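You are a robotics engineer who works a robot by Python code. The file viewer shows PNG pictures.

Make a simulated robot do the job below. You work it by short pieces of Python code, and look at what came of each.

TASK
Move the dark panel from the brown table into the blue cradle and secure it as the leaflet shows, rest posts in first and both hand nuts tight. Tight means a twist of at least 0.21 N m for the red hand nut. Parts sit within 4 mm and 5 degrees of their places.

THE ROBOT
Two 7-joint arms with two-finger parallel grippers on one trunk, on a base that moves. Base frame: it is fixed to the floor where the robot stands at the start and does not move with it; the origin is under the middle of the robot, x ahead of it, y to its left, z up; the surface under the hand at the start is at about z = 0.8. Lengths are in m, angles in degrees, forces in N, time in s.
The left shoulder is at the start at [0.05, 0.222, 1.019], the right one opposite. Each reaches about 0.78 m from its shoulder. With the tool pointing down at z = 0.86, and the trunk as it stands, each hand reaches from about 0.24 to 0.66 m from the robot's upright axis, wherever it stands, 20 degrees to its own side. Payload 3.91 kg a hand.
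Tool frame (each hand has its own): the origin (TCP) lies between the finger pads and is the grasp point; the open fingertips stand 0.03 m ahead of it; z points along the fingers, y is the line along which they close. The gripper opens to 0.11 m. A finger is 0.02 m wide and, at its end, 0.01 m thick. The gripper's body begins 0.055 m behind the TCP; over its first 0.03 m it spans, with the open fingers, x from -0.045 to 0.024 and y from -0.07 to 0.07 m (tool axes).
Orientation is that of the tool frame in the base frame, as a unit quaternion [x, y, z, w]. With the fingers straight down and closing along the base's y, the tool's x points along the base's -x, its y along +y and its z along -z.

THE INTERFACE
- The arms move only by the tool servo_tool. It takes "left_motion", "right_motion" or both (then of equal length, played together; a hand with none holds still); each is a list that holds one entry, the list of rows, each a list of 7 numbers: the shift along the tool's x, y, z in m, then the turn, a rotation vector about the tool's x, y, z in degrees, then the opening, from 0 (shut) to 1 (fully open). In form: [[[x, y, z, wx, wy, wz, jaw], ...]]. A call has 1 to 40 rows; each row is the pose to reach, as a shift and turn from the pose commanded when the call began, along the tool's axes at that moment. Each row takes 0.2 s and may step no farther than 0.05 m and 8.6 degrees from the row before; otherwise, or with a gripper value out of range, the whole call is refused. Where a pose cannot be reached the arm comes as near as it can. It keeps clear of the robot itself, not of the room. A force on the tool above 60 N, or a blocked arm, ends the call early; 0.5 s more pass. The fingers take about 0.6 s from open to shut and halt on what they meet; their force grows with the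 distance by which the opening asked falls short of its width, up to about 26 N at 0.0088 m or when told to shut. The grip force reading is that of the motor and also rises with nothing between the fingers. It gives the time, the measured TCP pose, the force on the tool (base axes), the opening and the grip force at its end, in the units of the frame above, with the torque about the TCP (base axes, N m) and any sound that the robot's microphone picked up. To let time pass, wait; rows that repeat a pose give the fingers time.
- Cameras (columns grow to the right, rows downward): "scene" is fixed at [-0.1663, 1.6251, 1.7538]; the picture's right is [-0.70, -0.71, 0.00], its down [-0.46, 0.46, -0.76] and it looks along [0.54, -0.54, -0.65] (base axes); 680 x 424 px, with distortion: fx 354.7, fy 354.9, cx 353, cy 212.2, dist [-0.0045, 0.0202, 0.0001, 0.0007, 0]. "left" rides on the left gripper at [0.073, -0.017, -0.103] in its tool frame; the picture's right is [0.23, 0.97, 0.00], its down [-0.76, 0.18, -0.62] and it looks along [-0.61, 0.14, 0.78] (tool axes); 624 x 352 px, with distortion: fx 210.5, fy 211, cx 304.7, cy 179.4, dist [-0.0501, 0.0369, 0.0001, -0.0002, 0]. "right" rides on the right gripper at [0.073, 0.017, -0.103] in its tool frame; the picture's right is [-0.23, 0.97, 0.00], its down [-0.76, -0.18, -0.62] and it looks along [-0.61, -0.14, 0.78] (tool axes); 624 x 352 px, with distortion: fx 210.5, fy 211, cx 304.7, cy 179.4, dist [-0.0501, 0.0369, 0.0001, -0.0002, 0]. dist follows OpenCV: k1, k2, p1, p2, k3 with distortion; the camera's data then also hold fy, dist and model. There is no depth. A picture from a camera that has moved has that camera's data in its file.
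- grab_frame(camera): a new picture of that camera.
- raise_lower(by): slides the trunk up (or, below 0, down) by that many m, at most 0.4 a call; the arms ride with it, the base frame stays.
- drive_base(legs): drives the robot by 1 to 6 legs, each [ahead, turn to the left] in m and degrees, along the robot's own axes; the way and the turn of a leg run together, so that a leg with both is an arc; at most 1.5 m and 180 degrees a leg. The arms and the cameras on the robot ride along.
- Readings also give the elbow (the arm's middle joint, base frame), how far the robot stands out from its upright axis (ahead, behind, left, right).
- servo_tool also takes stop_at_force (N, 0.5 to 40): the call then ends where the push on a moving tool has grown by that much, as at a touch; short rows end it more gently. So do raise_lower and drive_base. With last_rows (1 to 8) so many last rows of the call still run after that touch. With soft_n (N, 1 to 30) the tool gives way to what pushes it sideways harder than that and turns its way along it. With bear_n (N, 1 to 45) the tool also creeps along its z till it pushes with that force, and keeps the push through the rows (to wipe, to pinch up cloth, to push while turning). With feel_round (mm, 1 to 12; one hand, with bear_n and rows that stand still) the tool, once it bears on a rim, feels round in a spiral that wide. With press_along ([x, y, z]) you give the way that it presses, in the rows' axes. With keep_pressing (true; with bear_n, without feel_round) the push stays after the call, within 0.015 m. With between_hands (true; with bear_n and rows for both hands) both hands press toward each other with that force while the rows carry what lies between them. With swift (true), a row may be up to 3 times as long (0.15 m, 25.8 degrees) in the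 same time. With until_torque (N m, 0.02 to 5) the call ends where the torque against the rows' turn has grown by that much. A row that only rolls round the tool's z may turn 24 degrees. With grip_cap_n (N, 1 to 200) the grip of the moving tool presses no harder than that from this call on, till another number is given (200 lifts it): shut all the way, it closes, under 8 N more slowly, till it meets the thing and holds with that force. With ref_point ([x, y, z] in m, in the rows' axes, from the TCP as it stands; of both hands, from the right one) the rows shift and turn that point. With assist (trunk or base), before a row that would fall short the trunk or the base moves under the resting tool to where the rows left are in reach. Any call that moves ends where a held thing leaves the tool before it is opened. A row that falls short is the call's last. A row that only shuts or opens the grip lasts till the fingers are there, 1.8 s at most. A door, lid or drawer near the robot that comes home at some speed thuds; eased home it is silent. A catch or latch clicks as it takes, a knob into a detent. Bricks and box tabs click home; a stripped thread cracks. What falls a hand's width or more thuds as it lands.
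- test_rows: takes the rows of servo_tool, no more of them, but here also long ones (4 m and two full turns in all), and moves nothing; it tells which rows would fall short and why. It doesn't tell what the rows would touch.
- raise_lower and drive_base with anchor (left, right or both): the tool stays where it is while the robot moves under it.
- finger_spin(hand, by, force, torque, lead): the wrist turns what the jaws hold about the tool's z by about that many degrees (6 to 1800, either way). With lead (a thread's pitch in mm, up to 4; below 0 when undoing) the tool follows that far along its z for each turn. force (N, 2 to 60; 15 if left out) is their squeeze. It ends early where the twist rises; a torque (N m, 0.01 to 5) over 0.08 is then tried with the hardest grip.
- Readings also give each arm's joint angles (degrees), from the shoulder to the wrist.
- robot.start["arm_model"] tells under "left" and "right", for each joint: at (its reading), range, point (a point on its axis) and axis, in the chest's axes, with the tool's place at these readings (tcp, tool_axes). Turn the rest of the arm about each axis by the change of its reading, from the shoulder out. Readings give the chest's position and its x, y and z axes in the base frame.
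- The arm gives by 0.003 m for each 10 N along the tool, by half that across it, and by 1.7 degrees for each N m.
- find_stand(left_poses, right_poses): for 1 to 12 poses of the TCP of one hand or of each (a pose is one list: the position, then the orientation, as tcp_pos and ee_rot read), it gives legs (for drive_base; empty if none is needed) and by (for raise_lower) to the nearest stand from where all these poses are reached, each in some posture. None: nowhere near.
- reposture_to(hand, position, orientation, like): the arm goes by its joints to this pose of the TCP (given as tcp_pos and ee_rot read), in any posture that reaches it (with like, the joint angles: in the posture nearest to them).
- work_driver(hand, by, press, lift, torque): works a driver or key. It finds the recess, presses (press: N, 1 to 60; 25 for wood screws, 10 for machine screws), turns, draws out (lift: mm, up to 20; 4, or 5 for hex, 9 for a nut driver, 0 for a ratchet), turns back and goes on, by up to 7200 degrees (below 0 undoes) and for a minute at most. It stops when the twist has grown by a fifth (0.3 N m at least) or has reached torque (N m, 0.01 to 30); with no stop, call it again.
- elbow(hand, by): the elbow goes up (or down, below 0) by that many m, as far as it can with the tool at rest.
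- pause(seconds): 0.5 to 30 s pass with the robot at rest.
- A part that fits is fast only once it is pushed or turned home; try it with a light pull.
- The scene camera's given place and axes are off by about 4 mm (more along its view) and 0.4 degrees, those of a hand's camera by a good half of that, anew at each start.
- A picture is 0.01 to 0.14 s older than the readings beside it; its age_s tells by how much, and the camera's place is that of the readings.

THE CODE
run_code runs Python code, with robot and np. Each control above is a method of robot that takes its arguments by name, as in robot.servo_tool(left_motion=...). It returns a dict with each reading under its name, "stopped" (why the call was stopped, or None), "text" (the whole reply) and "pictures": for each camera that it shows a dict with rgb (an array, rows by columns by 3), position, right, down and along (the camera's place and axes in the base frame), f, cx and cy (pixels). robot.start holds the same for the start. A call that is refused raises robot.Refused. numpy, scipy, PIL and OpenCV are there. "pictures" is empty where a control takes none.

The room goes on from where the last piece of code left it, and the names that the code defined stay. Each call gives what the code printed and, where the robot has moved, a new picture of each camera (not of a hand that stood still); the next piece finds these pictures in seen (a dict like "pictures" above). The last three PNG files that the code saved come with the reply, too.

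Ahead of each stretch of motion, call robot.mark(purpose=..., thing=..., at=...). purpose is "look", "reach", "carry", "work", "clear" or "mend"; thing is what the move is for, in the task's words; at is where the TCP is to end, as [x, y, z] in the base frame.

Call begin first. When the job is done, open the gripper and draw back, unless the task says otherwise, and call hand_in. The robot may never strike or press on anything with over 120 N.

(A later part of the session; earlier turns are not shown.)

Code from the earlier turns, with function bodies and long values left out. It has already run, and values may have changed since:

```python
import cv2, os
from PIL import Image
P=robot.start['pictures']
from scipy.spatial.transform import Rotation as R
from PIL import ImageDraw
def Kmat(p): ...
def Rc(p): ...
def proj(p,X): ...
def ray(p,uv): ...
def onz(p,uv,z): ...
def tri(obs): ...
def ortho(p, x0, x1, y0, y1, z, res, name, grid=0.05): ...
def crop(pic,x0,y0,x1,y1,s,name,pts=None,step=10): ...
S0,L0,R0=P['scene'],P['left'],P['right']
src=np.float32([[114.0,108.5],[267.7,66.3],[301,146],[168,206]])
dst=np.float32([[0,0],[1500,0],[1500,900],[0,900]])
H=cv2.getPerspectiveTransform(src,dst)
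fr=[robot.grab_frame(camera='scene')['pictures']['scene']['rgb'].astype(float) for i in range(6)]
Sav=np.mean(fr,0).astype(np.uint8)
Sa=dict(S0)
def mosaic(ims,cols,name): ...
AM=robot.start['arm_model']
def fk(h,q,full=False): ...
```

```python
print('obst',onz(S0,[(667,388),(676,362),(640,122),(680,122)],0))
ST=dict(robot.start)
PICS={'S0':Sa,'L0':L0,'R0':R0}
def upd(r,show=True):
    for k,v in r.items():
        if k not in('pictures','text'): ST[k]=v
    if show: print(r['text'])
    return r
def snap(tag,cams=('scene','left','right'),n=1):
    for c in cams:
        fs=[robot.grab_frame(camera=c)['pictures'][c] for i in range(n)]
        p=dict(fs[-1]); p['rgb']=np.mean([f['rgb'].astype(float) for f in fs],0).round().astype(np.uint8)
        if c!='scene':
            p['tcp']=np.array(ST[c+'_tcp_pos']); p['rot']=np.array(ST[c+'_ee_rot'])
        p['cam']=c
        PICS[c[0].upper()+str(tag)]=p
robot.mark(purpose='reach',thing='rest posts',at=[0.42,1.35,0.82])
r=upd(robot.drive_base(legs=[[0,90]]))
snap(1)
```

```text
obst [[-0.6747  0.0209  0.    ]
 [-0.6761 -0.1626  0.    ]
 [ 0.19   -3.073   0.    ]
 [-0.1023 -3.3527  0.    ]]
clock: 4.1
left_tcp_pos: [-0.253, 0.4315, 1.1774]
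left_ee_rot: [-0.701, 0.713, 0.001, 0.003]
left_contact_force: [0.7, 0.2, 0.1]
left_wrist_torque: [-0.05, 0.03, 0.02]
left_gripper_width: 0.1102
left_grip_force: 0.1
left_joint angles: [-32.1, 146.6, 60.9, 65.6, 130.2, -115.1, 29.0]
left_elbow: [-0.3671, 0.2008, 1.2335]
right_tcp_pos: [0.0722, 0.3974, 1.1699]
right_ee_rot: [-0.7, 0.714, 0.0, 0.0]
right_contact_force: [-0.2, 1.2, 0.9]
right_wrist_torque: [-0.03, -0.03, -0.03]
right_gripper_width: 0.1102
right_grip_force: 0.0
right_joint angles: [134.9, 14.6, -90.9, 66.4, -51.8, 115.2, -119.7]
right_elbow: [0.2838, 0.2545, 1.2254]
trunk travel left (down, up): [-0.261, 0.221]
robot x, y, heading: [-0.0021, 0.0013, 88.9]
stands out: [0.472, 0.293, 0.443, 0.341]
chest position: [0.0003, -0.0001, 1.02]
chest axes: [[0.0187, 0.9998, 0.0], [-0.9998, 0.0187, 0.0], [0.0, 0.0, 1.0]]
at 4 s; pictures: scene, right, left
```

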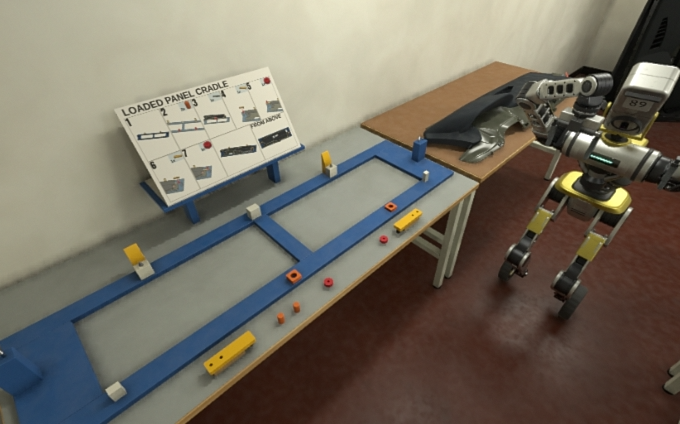

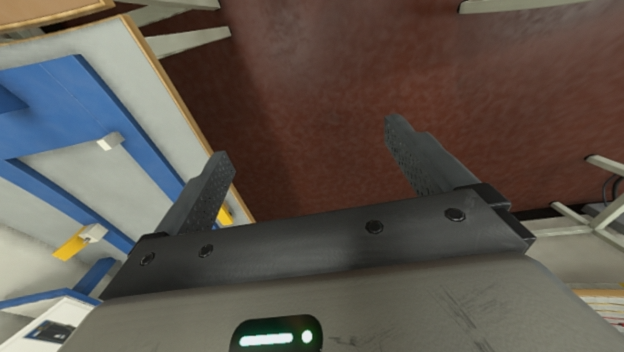

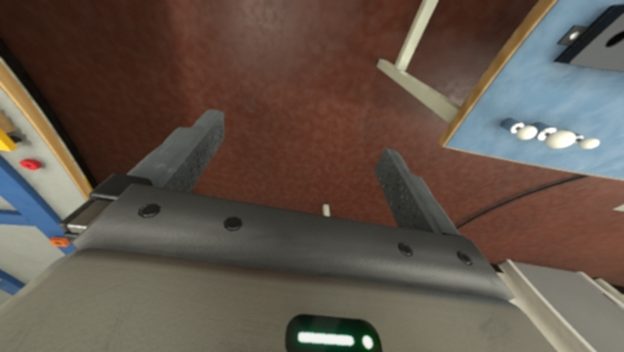

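```python
L1,R1,S1=PICS['L1'],PICS['R1'],PICS['S1']
print('floor',onz(L1,[(379,62),(326,206)],0), onz(R1,[(461,10),(586,159),(552,205),(229,32),(218,5)],0))
for z in (0.75,0.8): print('blue table',onz(L1,[(443,146),(548,0),(623,180)],z))
print('grey',onz(L1,[(507,260),(590,285),(560,330)],0.8))
print('things',onz(L1,[(508,125),(560,140),(590,143),(570,35),(610,40)],0.8))
ortho(L1,-1.6,1.0,-0.5,2.6,0.79,0.002,'a.png',0.2)
ortho(R1,-1.6,1.3,-0.5,2.6,0.79,0.002,'b.png',0.2)
crop(R1,0,120,160,352,5,'c.png')
```

```text
floor [[-0.6745  0.4786  0.    ]
 [-0.6932  1.6138  0.    ]] [[-0.6711  0.4978  0.    ]
 [-1.668   1.6202  0.    ]
 [-1.6854  2.1027  0.    ]
 [ 0.4354  0.2982  0.    ]
 [ 0.437   0.1919  0.    ]]
blue table [[-0.692   0.568   0.75  ]
 [-0.6811  0.2576  0.75  ]
 [-1.2778  0.5703  0.75  ]]
blue table [[-0.6491  0.5481  0.8   ]
 [-0.6393  0.267   0.8   ]
 [-1.1796  0.5502  0.8   ]]
grey [[-1.2535  0.9823  0.8   ]
 [-1.7151  1.0611  0.8   ]
 [-2.1439  1.5813  0.8   ]]
things [[-0.7674  0.4634  0.8   ]
 [-0.9197  0.4744  0.8   ]
 [-0.9904  0.4699  0.8   ]
 [-0.7228  0.2998  0.8   ]
 [-0.7931  0.2994  0.8   ]]
at 4 s; pictures: a.png, b.png, c.png
```

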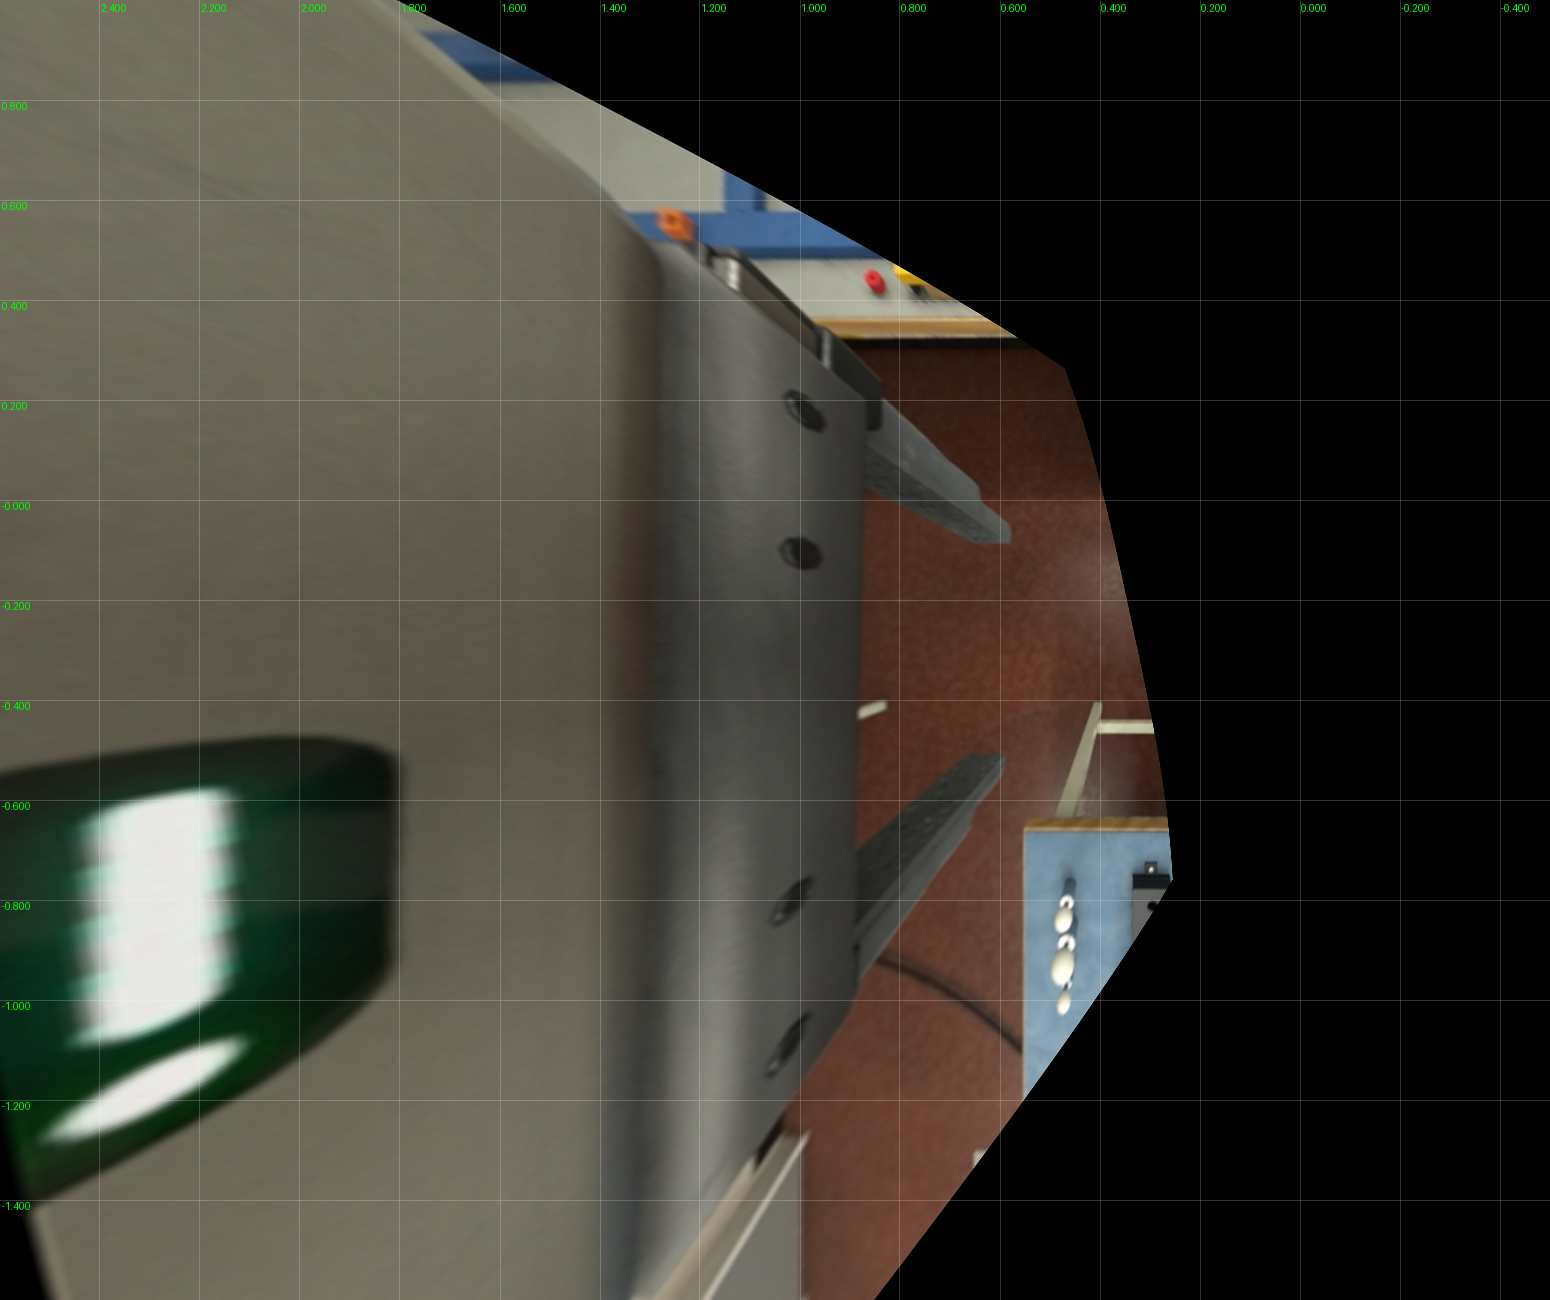

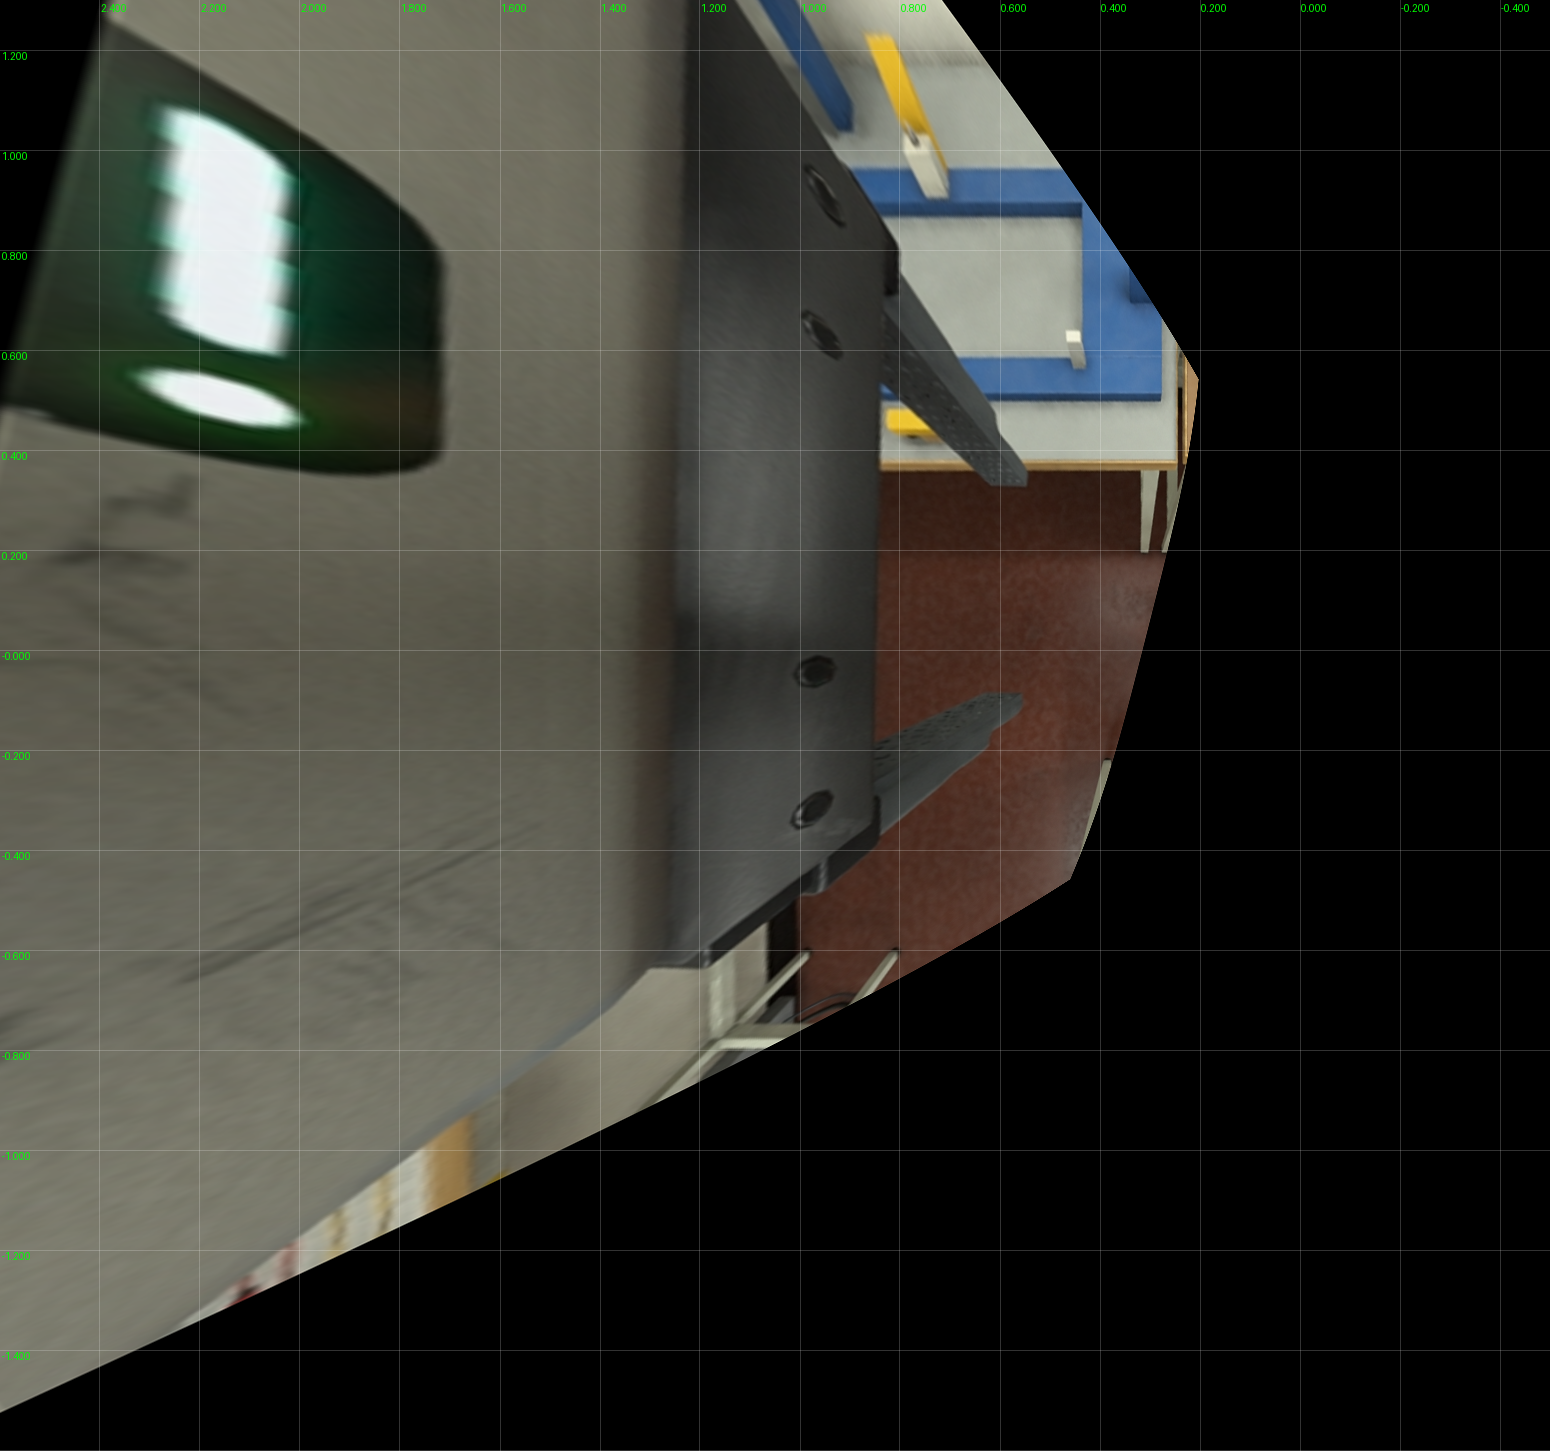

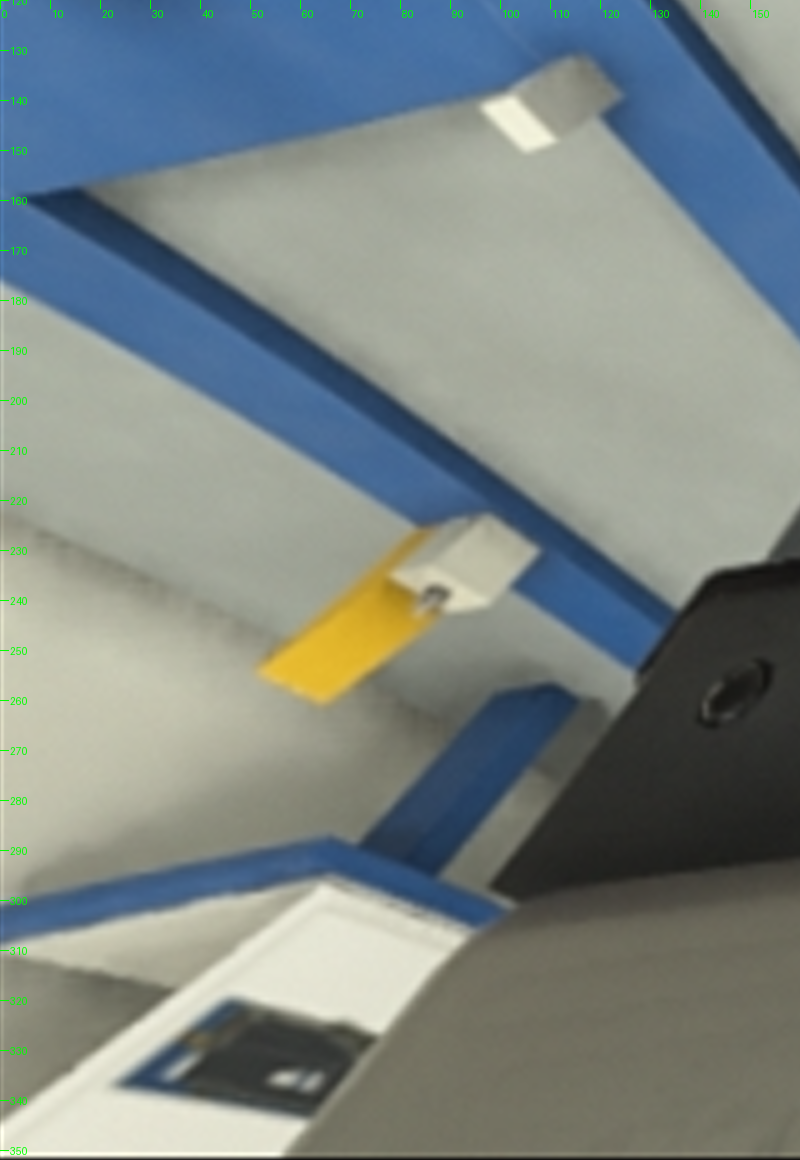

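```python
r=upd(robot.drive_base(legs=[[1.02,0]]))
snap(2)
```

```text
clock: 9.6
left_tcp_pos: [-0.237, 1.4612, 1.1765]
left_ee_rot: [-0.703, 0.712, 0.0, 0.002]
left_contact_force: [0.3, -0.4, 0.5]
left_wrist_torque: [0.0, 0.03, 0.01]
left_gripper_width: 0.1102
left_grip_force: 0.1
left_joint angles: [-32.1, 146.6, 60.9, 65.6, 130.1, -115.1, 29.0]
left_elbow: [-0.3487, 1.2296, 1.2324]
right_tcp_pos: [0.0879, 1.4281, 1.1707]
right_ee_rot: [-0.701, 0.713, 0.0, 0.0]
right_contact_force: [-0.4, 0.0, 0.2]
right_wrist_torque: [-0.02, 0.05, 0.04]
right_gripper_width: 0.1102
right_grip_force: 0.0
right_joint angles: [134.9, 14.6, -90.9, 66.4, -51.8, 115.2, -119.7]
right_elbow: [0.3012, 1.2853, 1.2267]
trunk travel left (down, up): [-0.261, 0.221]
robot x, y, heading: [0.0182, 1.0322, 89.6]
stands out: [0.473, 0.293, 0.443, 0.341]
chest position: [0.0172, 1.0293, 1.0188]
chest axes: [[0.0151, 0.9999, -0.0002], [-0.9999, 0.0151, 0.0], [0.0, 0.0002, 1.0]]
at 10 s; pictures: scene, right, left
```

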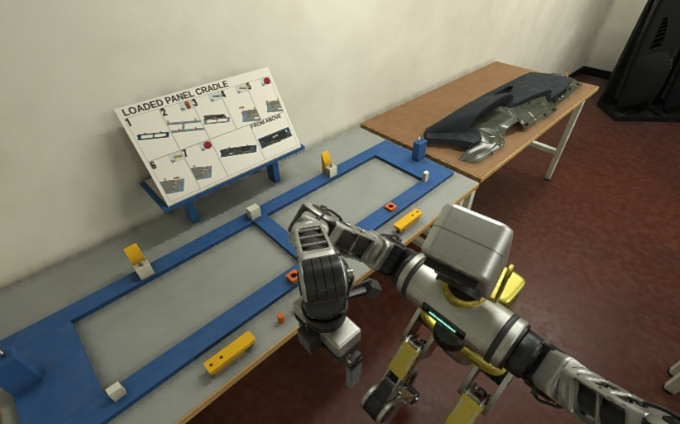

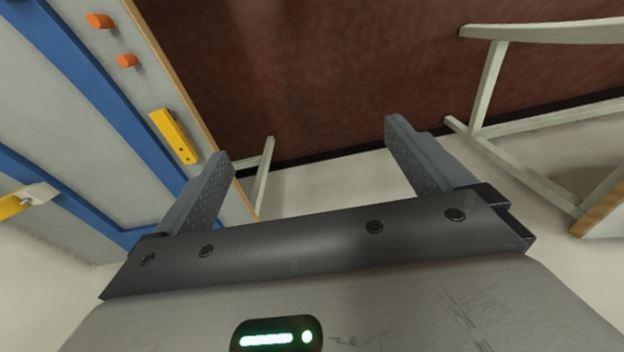

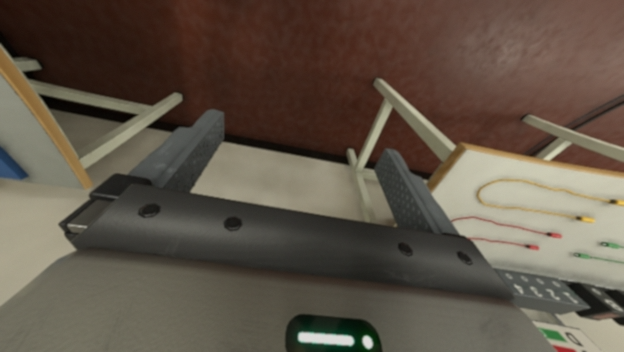

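```python
snap(2,n=4)
L2,R2,S2=PICS['L2'],PICS['R2'],PICS['S2']
print('wall',onz(L2,[(260,141),(320,153)],0),onz(R2,[(300,155),(560,96)],0))
crop(S2,410,55,600,175,8,'a.png')
crop(R2,0,0,240,240,5,'b.png')
print(onz(L2,[(462,146),(425,190)],0.79))
```

```text
wall [[-0.0681  2.1272  0.    ]
 [-0.4924  2.132   0.    ]] [[ 0.2912  2.1151  0.    ]
 [-1.2828  2.1023  0.    ]]
[[-0.6927  1.5683  0.79  ]
 [-0.6834  1.7312  0.79  ]]
at 10 s; pictures: a.png, b.png
```

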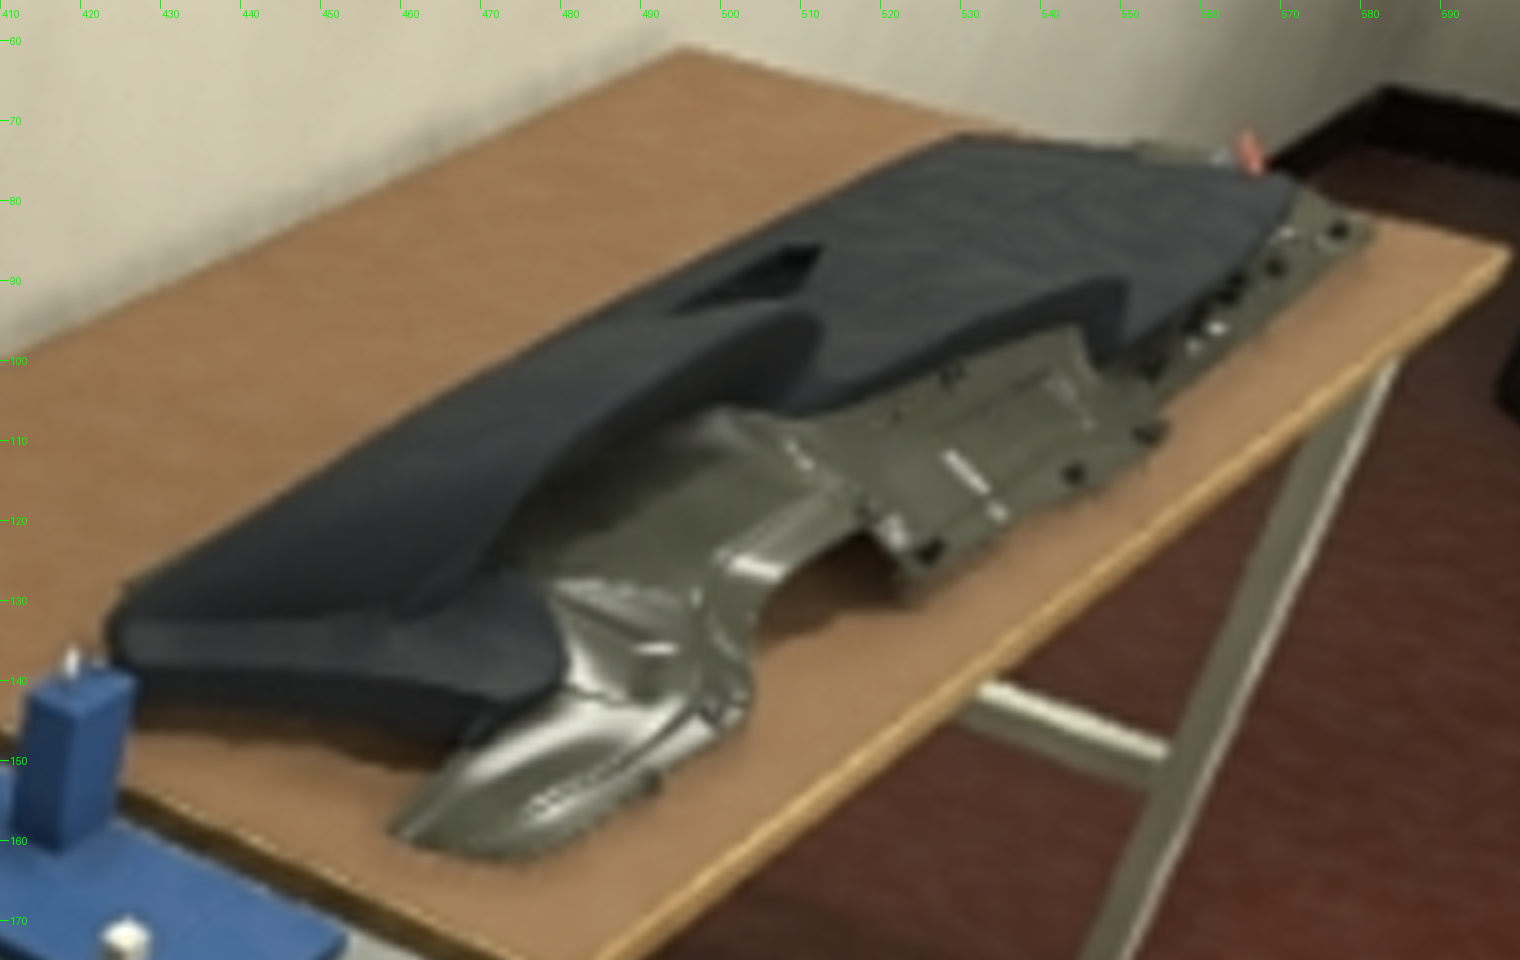

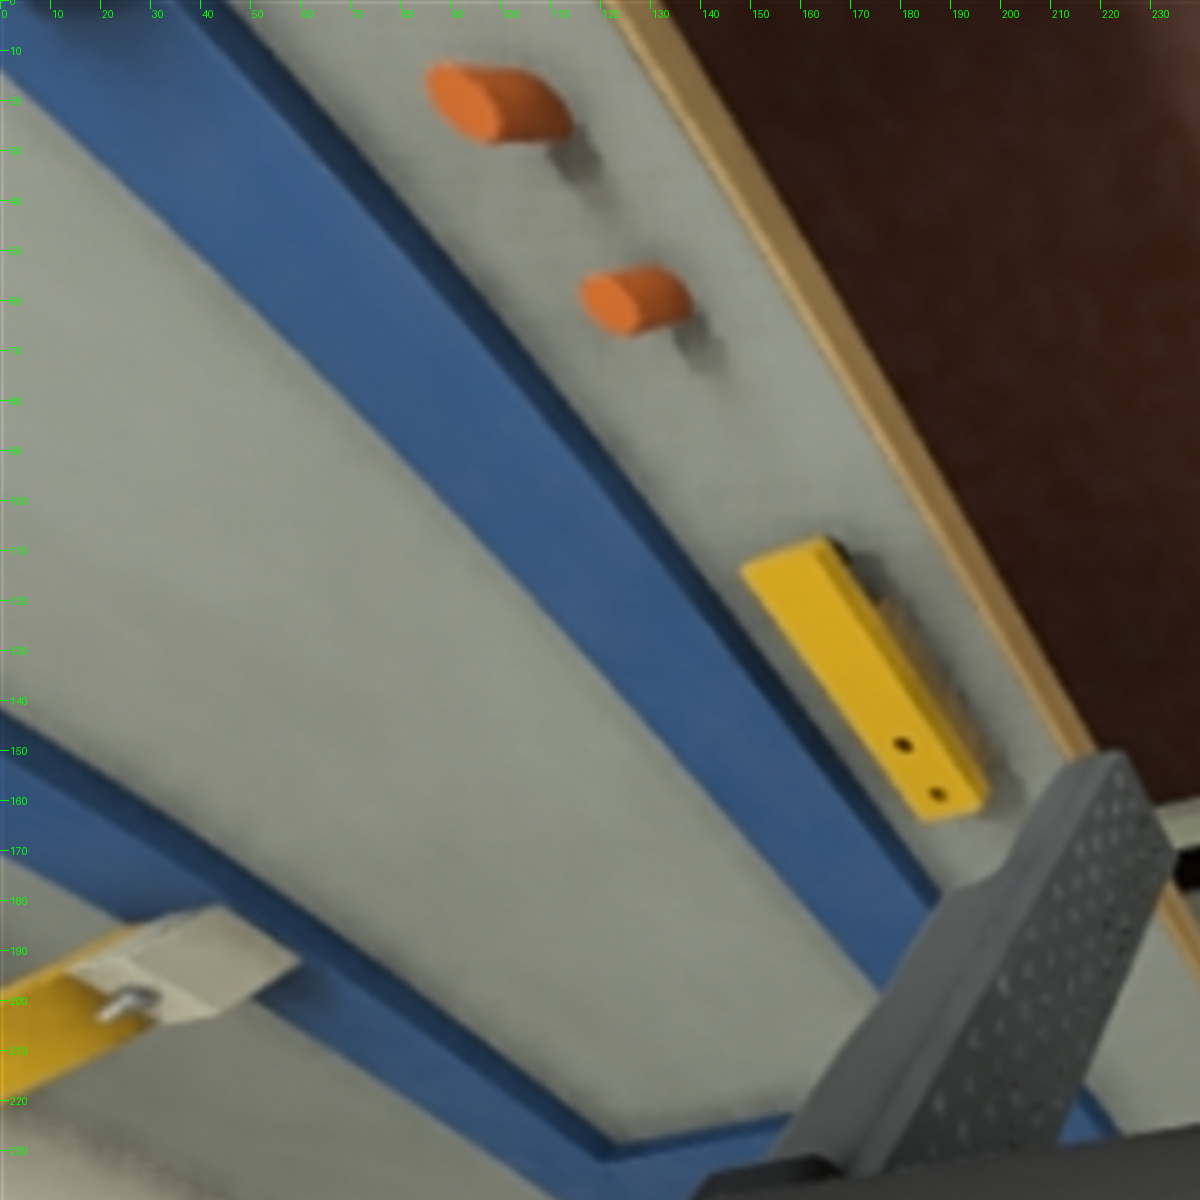

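```python
r=upd(robot.drive_base(legs=[[0.13,-89.3]]))
snap(3,n=4)
L3,R3,S3=PICS['L3'],PICS['R3'],PICS['S3']
crop(R3,160,0,624,240,3.4,'a.png',step=20)
crop(L3,100,0,564,240,3.4,'b.png',step=20)
```

```text
clock: 13.9
left_tcp_pos: [0.538, 1.3553, 1.1771]
left_ee_rot: [0.018, 1.0, 0.0, 0.002]
left_contact_force: [-0.5, -0.5, -0.2]
left_wrist_torque: [0.02, -0.03, 0.01]
left_gripper_width: 0.1102
left_grip_force: 0.1
left_joint angles: [-32.1, 146.7, 60.8, 65.6, 130.2, -115.1, 29.0]
left_elbow: [0.3122, 1.4747, 1.2328]
right_tcp_pos: [0.4991, 1.0322, 1.1692]
right_ee_rot: [0.018, 1.0, 0.001, 0.001]
right_contact_force: [0.2, 0.0, 0.1]
right_wrist_torque: [-0.03, 0.03, -0.01]
right_gripper_width: 0.1102
right_grip_force: 0.1
right_joint angles: [134.9, 14.7, -90.9, 66.4, -51.9, 115.2, -119.7]
right_elbow: [0.3518, 0.8218, 1.2262]
trunk travel left (down, up): [-0.261, 0.221]
robot x, y, heading: [0.1058, 1.1172, -2.2]
stands out: [0.473, 0.293, 0.443, 0.341]
chest position: [0.1033, 1.1096, 1.0188]
chest axes: [[0.9994, -0.036, 0.0], [0.036, 0.9994, -0.0001], [0.0001, 0.0001, 1.0]]
at 14 s; pictures: scene, right, left, a.png, b.png
```

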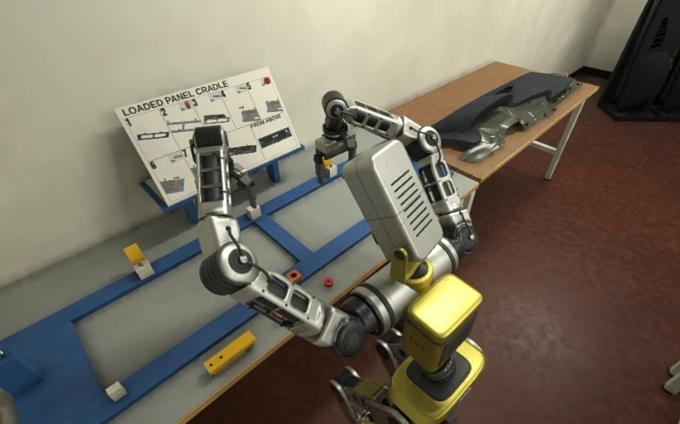

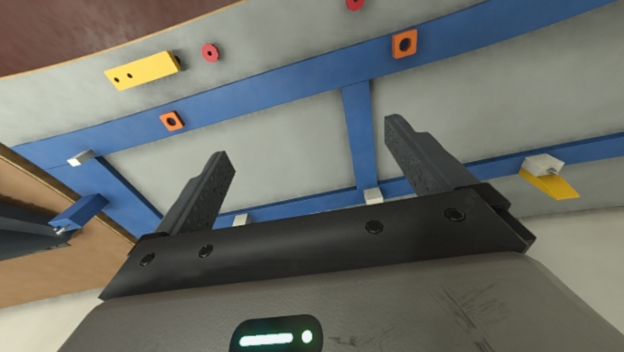

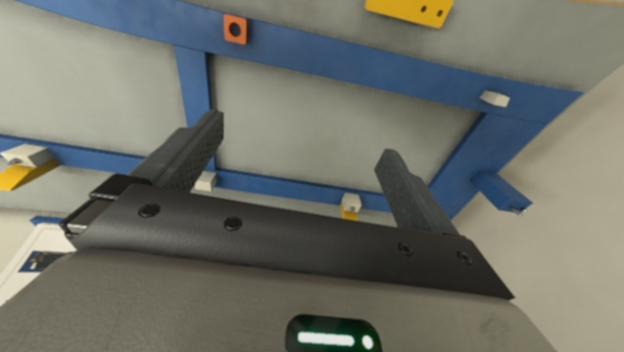

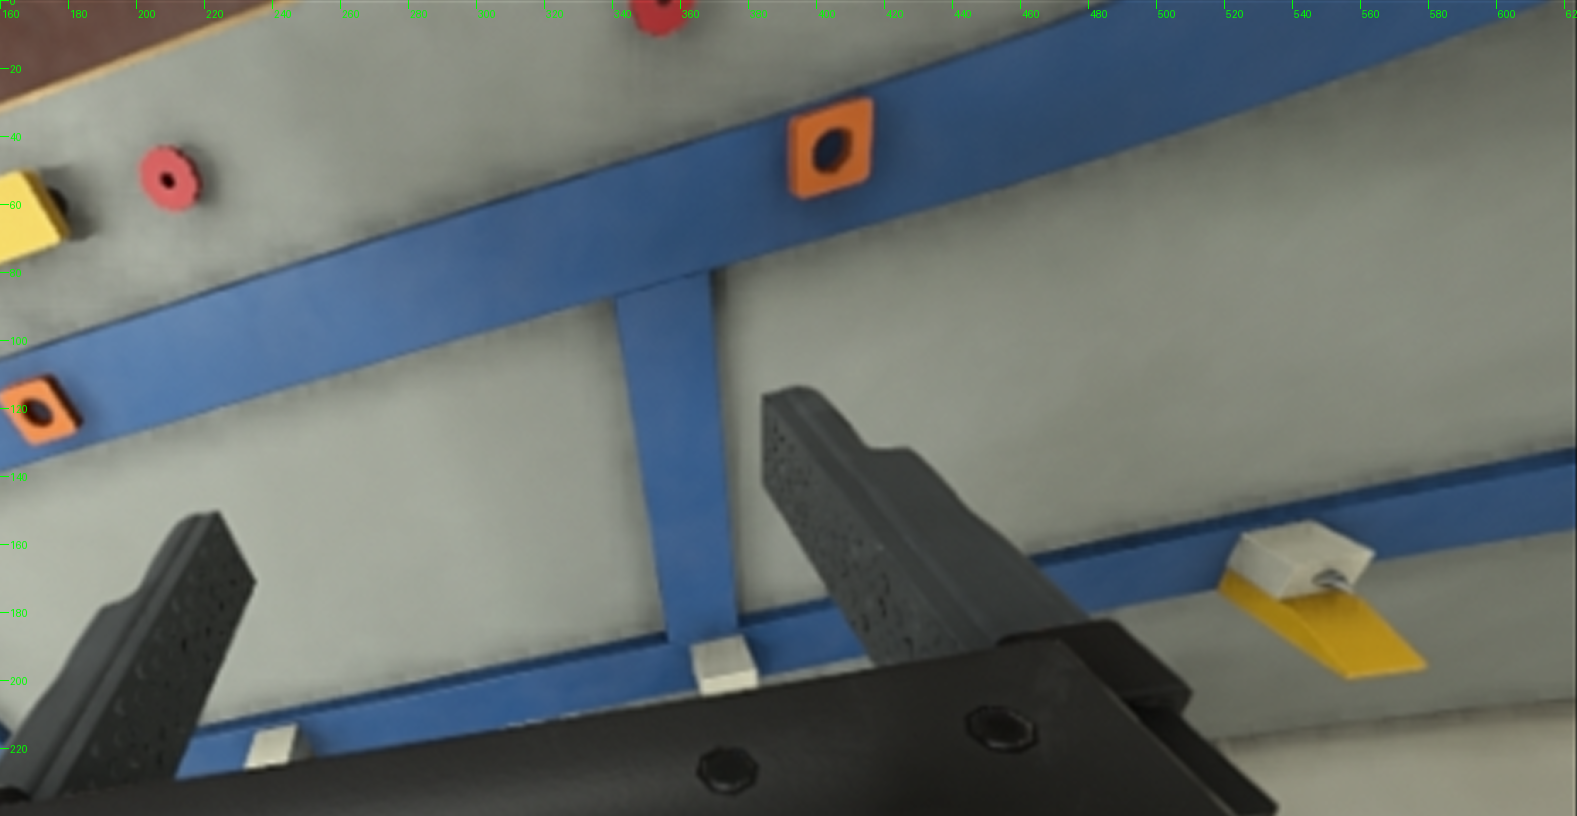

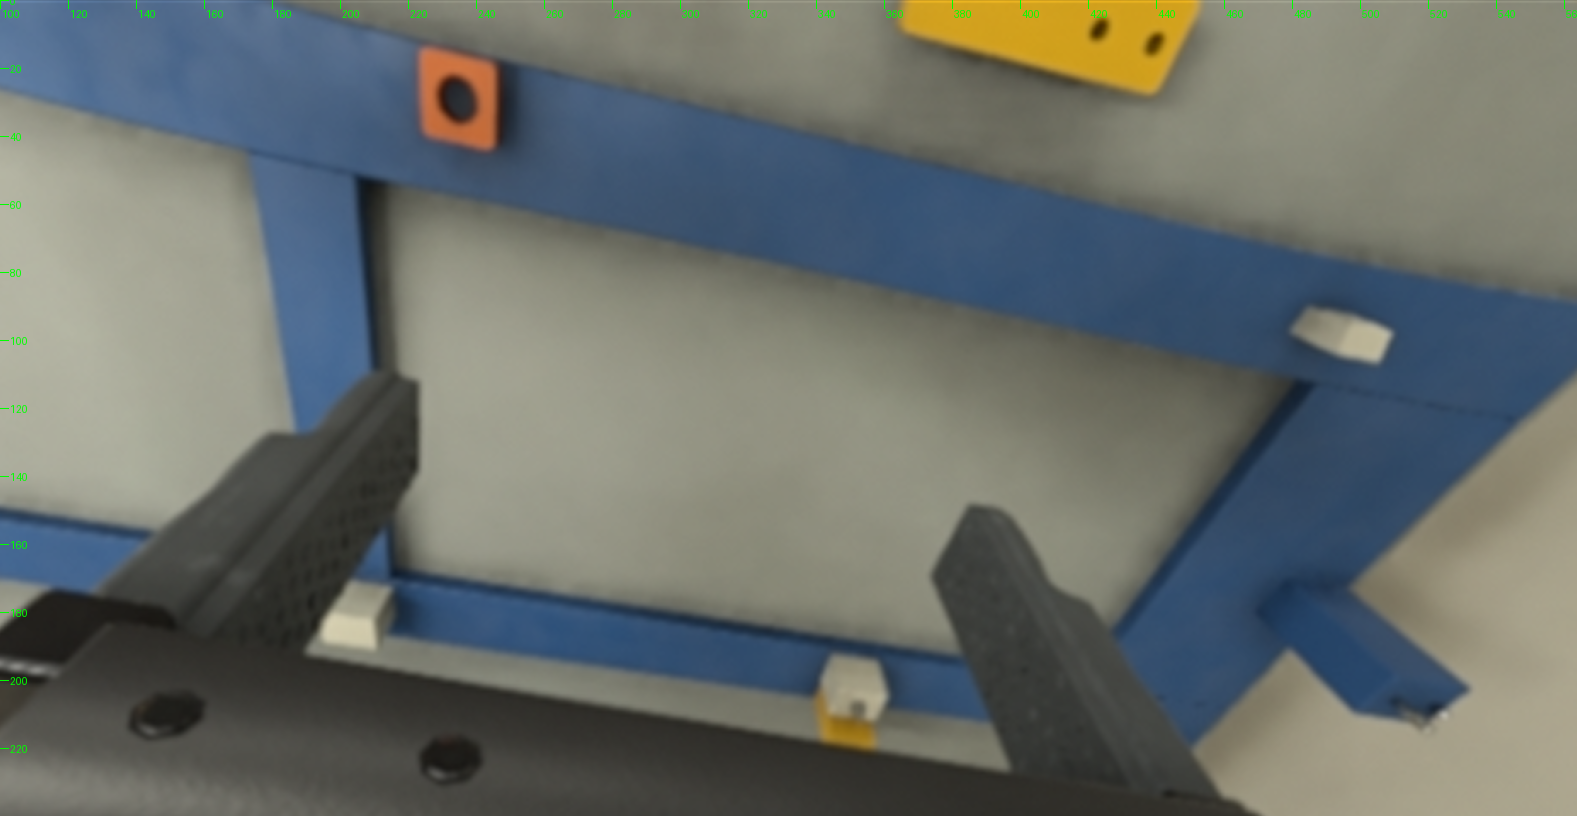

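```python
from scipy.spatial.transform import Slerp
from scipy.interpolate import PchipInterpolator
print('leaf corner',tri([(Sa,(301,146)),(R1,(65,295.5)),(L3,(37,223))]))
def pose(h): return np.array(ST[h+'_tcp_pos'],float),R.from_quat(ST[h+'_ee_rot'])
RD=R.from_quat([0,1,0,0])
def ori(yaw=0,tilt=0,roll=0):
    # fingers down, tilted forward by tilt, then yawed about base z; roll about tool z
    return R.from_euler('z',yaw,degrees=True)*R.from_euler('y',-tilt,degrees=True)*RD*R.from_euler('z',roll,degrees=True)
JAW={'left':1.0,'right':1.0}
def mkpath(h,wps,n=None,v=0.035,w=6.5,ease=True):
    # wps: list of (pos,rot,jaw) ; None keeps previous
    p0,r0=pose(h); Ps=[p0];Rs=[r0];Js=[JAW[h]]
    for p,r,j in wps:
        Ps.append(Ps[-1] if p is None else np.array(p,float)); Rs.append(Rs[-1] if r is None else r); Js.append(Js[-1] if j is None else j)
    s=[0]
    for i in range(1,len(Ps)):
        s.append(s[-1]+max(np.linalg.norm(Ps[i]-Ps[i-1])/v,np.degrees((Rs[i-1].inv()*Rs[i]).magnitude())/w,0.3))
    s=np.array(s)
    if n is None: n=int(np.ceil(s[-1]))+(2 if ease else 0)
    vel=np.ones(n)
    if ease and n>=5: vel[[0,-1]]=0.35; vel[[1,-2]]=0.75
    elif ease and n>=3: vel[[0,-1]]=0.6
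    t=np.clip(np.cumsum(vel)/vel.sum()*s[-1],0,s[-1])
    Pp=PchipInterpolator(s,np.array(Ps))(t); Rr=Slerp(s,R.concatenate(Rs))(t); Jj=np.interp(t,s,Js)
    return Pp,Rr,Jj
def torows(h,Pp,Rr,Jj):
    p0,r0=pose(h)
    return [[*map(float,r0.inv().apply(Pp[i]-p0)),*map(float,(r0.inv()*Rr[i]).as_rotvec(degrees=True)),float(np.clip(Jj[i],0,1))] for i in range(len(Pp))]
def plan(left=None,right=None,n=None,**k):
    W={h:w for h,w in(('left',left),('right',right)) if w}
    if n is None: n=max(len(mkpath(h,w,None,**k)[0]) for h,w in W.items())
    return {h+'_motion':[torows(h,*mkpath(h,w,n,**k))] for h,w in W.items()}
def brief(r):
    keep=[l for l in r['text'].split('\n') if not any(l.startswith(x) for x in('stands out','chest axes','left_elbow','right_elbow'))]
    print('\n'.join(keep))
def run(pl,**k):
    r=robot.servo_tool(**pl,**k); upd(r,False); brief(r)
    for h in('left','right'):
        if h+'_motion' in pl: JAW[h]=pl[h+'_motion'][0][-1][6]
    return r
def test(pl): print(robot.test_rows(**pl)['text'])
from scipy.optimize import least_squares
def chest(): return np.array(ST['chest position'],float),np.array(ST['chest axes'],float).T
def ik(h,p,r,q0=None,ch=None,wq=0.0005):
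    c,A=ch or chest(); pl=A.T@(np.array(p)-c); Rl=A.T@r.as_matrix()
    q0=np.array(ST[h+'_joint angles'] if q0 is None else q0,float); rg=np.array(AM[h]['range']); q0=np.clip(q0,rg[:,0]+.01,rg[:,1]-.01)
    def f(q):
        a,b=fk(h,q); return np.r_[(a-pl)*10,R.from_matrix(Rl.T@b).as_rotvec()*2,(q-q0)*wq*0.1]
    s=least_squares(f,q0,bounds=(rg[:,0],rg[:,1]),x_scale=30)
    return s.x.round(1),round(np.linalg.norm(s.fun[:3])/10,4),round(np.degrees(np.linalg.norm(s.fun[3:6])/2),1)
CAM={'left':(np.array([0.073,-0.017,-0.103]),),'right':(np.array([0.073,0.017,-0.103]),)}
for h,p in(('left',L3),('right',R3)):
    t,r=pose(h); CAM[h]=(r.inv().apply(p['position']-t),Rc(p)@r.as_matrix()); print(CAM[h])
def vcam(h,t,r):
    p=dict(PICS['R0']); p['position']=np.array(t)+r.apply(CAM[h][0]); M=CAM[h][1]@r.as_matrix().T; p['right'],p['down'],p['along']=M; return p
c=tri([(Sa,(301,146)),(R1,(65,295.5)),(L3,(37,223))])[0]
bl=onz(Sa,(168,206),c[2]); d=ray(Sa,(267.7,66.3))[0]; tr=Sa['position']+d*(c[1]-Sa['position'][1])/d[1]; tl=onz(Sa,(114,108.5),tr[2])
LEAF=np.array([tl,tr,c,bl]); print(LEAF)
for t,r in (([0.80,1.10,1.22],ori(0,50)),([0.82,1.10,1.2],ori(8,55)),([0.82,1.10,1.2],ori(8,55,-10)),([0.82,1.10,1.2],ori(8,55,10))):
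    print(proj(vcam('right',t,r),np.r_[LEAF,[[0.9,0.72,0.86],[0.9,1.57,0.86]]]).round().tolist(),ik('right',t,r))
```

```text
leaf corner (array([0.9574, 0.8229, 0.9708]), [array([1.3, 0.4]), array([ 1.9, -1. ]), array([0.7, 3.4])])
(array([ 0.0725, -0.0159, -0.1033]), array([[ 0.2261,  0.9741,  0.0011],
       [-0.7621,  0.1776, -0.6227],
       [-0.6067,  0.14  ,  0.7825]]))
(array([ 0.0731,  0.0178, -0.104 ]), array([[-0.2279,  0.9737,  0.001 ],
       [-0.7621, -0.1777, -0.6226],
       [-0.6061, -0.1427,  0.7825]]))
[[1.144  1.4069 1.268 ]
 [1.1399 0.8229 1.268 ]
 [0.9574 0.8229 0.9708]
 [0.9645 1.4113 0.9708]]
[[480.0, 175.0], [217.0, 219.0], [123.0, 54.0], [566.0, -102.0], [-47.0, -66.0], [3128.0, -2881.0]] (array([ 123.4,  -17.6, -109.4,    7.8,  -77.2,   64.3, -155.3]), np.float64(0.0301), np.float64(7.4))
[[447.0, 174.0], [184.0, 224.0], [30.0, 18.0], [533.0, -79.0], [-892.0, -568.0], [1999.0, -1662.0]] (array([ 119.7,  -16. , -106. ,    7.8,  -76.9,   56.4, -163.2]), np.float64(0.0237), np.float64(5.4))
[[421.0, 192.0], [154.0, 208.0], [-27.0, -73.0], [515.0, -13.0], [-3168.0, -2679.0], [1108.0, -500.0]] (array([ 118.9,  -15.3,  -94.1,    9.1,  -89.7,   57.3, -172. ]), np.float64(0.0237), np.float64(5.5))
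[[474.0, 151.0], [214.0, 236.0], [70.0, 75.0], [552.0, -171.0], [-290.0, -94.0], [4618.0, -5936.0]] (array([ 119.8,  -16. , -106.6,    7.8,  -76.3,   56.4, -153.2]), np.float64(0.0237), np.float64(5.4))
at 14 s; pictures: none, as the robot has not moved
```

```python
for t,r in (([0.72,1.10,1.2],ori(8,50,8)),([0.70,1.10,1.2],ori(8,50,5)),([0.72,1.11,1.15],ori(8,56,5)),([0.68,1.11,1.12],ori(8,56,5)),([0.74,1.11,1.2],ori(8,48,5)),([0.74,1.11,1.24],ori(8,45,5))):
    print(proj(vcam('right',t,r),np.r_[LEAF,[[0.9,0.72,0.86],[0.9,1.57,0.86]]]).round().tolist(),ik('right',t,r))
print(ik('right',[0.43,1.29,0.83],ori(45)),ik('right',[0.43,1.29,0.83],ori(0)),ik('right',[0.43,1.29,0.83],ori(70)))
print(ik('left',[0.43,1.35,0.83],ori(0)),ik('left',[0.53,1.22,0.85],ori(0)))
print(ik('right',[0.535,0.71,0.85],ori(0)))
```

```text
[[446.0, 174.0], [229.0, 235.0], [148.0, 107.0], [456.0, 0.0], [39.0, 46.0], [706.0, -315.0]] (array([ 130.4,   -1.9, -102.7,   41.8,  -81.1,   69.6, -136. ]), np.float64(0.0), np.float64(0.0))
[[434.0, 180.0], [224.0, 231.0], [151.0, 103.0], [447.0, 21.0], [46.0, 38.0], [627.0, -190.0]] (array([ 131.9,    2. , -101. ,   50.8,  -83.5,   70.7, -133.6]), np.float64(0.0), np.float64(0.0))
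[[433.0, 181.0], [221.0, 236.0], [130.0, 112.0], [458.0, 15.0], [-20.0, 34.0], [750.0, -313.0]] (array([ 127.2,    5.1, -103. ,   62.2,  -95.6,   61.7, -121.5]), np.float64(0.0), np.float64(0.0))
[[427.0, 190.0], [229.0, 241.0], [152.0, 132.0], [446.0, 48.0], [41.0, 75.0], [623.0, -143.0]] (array([ 126.2,   11.3, -100.1,   79.2, -103.9,   65.5, -109.7]), np.float64(0.0), np.float64(0.0))
[[441.0, 187.0], [214.0, 240.0], [133.0, 100.0], [455.0, 12.0], [8.0, 24.0], [684.0, -255.0]] (array([ 126.5,  -16. , -106.4,   12.9,  -72.6,   73.1, -154.3]), np.float64(0.0), np.float64(0.0))
[[439.0, 180.0], [212.0, 232.0], [137.0, 88.0], [447.0, 5.0], [27.0, 16.0], [638.0, -228.0]] (array([ 128.1,  -17.2,  -93.7,    7.8,  -82.9,   76.2, -157.8]), np.float64(0.0166), np.float64(4.4))
(array([ 103.8,  -22.5, -102.6,   73. ,  -72.1,   77.1, -135. ]), np.float64(0.0), np.float64(0.0)) (array([ 106.2,  -23. , -104.9,   73. ,  -68.8,   74.8,  -90.8]), np.float64(0.0), np.float64(0.0)) (array([ 102.5,  -22.2, -101.4,   73. ,  -73.9,   78.3, -159.6]), np.float64(0.0), np.float64(0.0))
(array([-50.4, 115.2,  45.8, 133.2,  96.8, -74. ,  63.2]), np.float64(0.0), np.float64(0.0)) (array([-65.2, 147. ,  63.2, 105.8, 107.1, -72.9,  67.4]), np.float64(0.0), np.float64(0.0))
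(array([ 111. ,   66.9, -113.3,   94.2,  -82.2,   85.6, -156.7]), np.float64(0.0), np.float64(0.0))
at 14 s; pictures: none, as the robot has not moved
```

```python
t,r_=[0.71,1.10,1.17],ori(8,57,3)
print(proj(vcam('right',t,r_),np.r_[LEAF,[[0.9,0.72,0.86],[0.9,1.57,0.86]]]).round().tolist())
pl=plan(right=[(t,r_,1.0)]); test(pl)
robot.mark(purpose='look',thing='leaflet',at=t)
run(pl)
snap(4,('right',),n=8)
R4=PICS['R4']
crop(R4,60,0,500,240,3.6,'a.png',step=20)
```

```text
[[427.0, 173.0], [218.0, 222.0], [130.0, 92.0], [457.0, 8.0], [-32.0, -0.0], [740.0, -306.0]]
every row is in reach
clock: 16.5
left_tcp_pos: [0.5379, 1.3551, 1.1773]
left_ee_rot: [0.018, 1.0, -0.001, 0.003]
left_contact_force: [0.4, -0.5, 0.7]
left_wrist_torque: [0.0, -0.01, 0.0]
left_gripper_width: 0.1102
left_grip_force: 0.1
left_joint angles: [-32.1, 146.7, 60.9, 65.6, 130.2, -115.1, 29.0]
right_tcp_pos: [0.7087, 1.1004, 1.1701]
right_ee_rot: [-0.036, 0.879, 0.046, 0.473]
right_contact_force: [0.5, -0.4, -0.1]
right_wrist_torque: [-0.02, 0.04, 0.01]
right_gripper_width: 0.1102
right_grip_force: 0.0
right_joint angles: [132.2, 6.8, -107.1, 64.7, -90.7, 60.0, -123.4]
right joints allow a turn about the tool's z of: [290.0, -40.0]
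trunk travel left (down, up): [-0.261, 0.221]
robot x, y, heading: [0.1058, 1.1172, -2.2]
chest position: [0.1032, 1.1095, 1.0185]
at 16 s; pictures: scene, right, a.png
```

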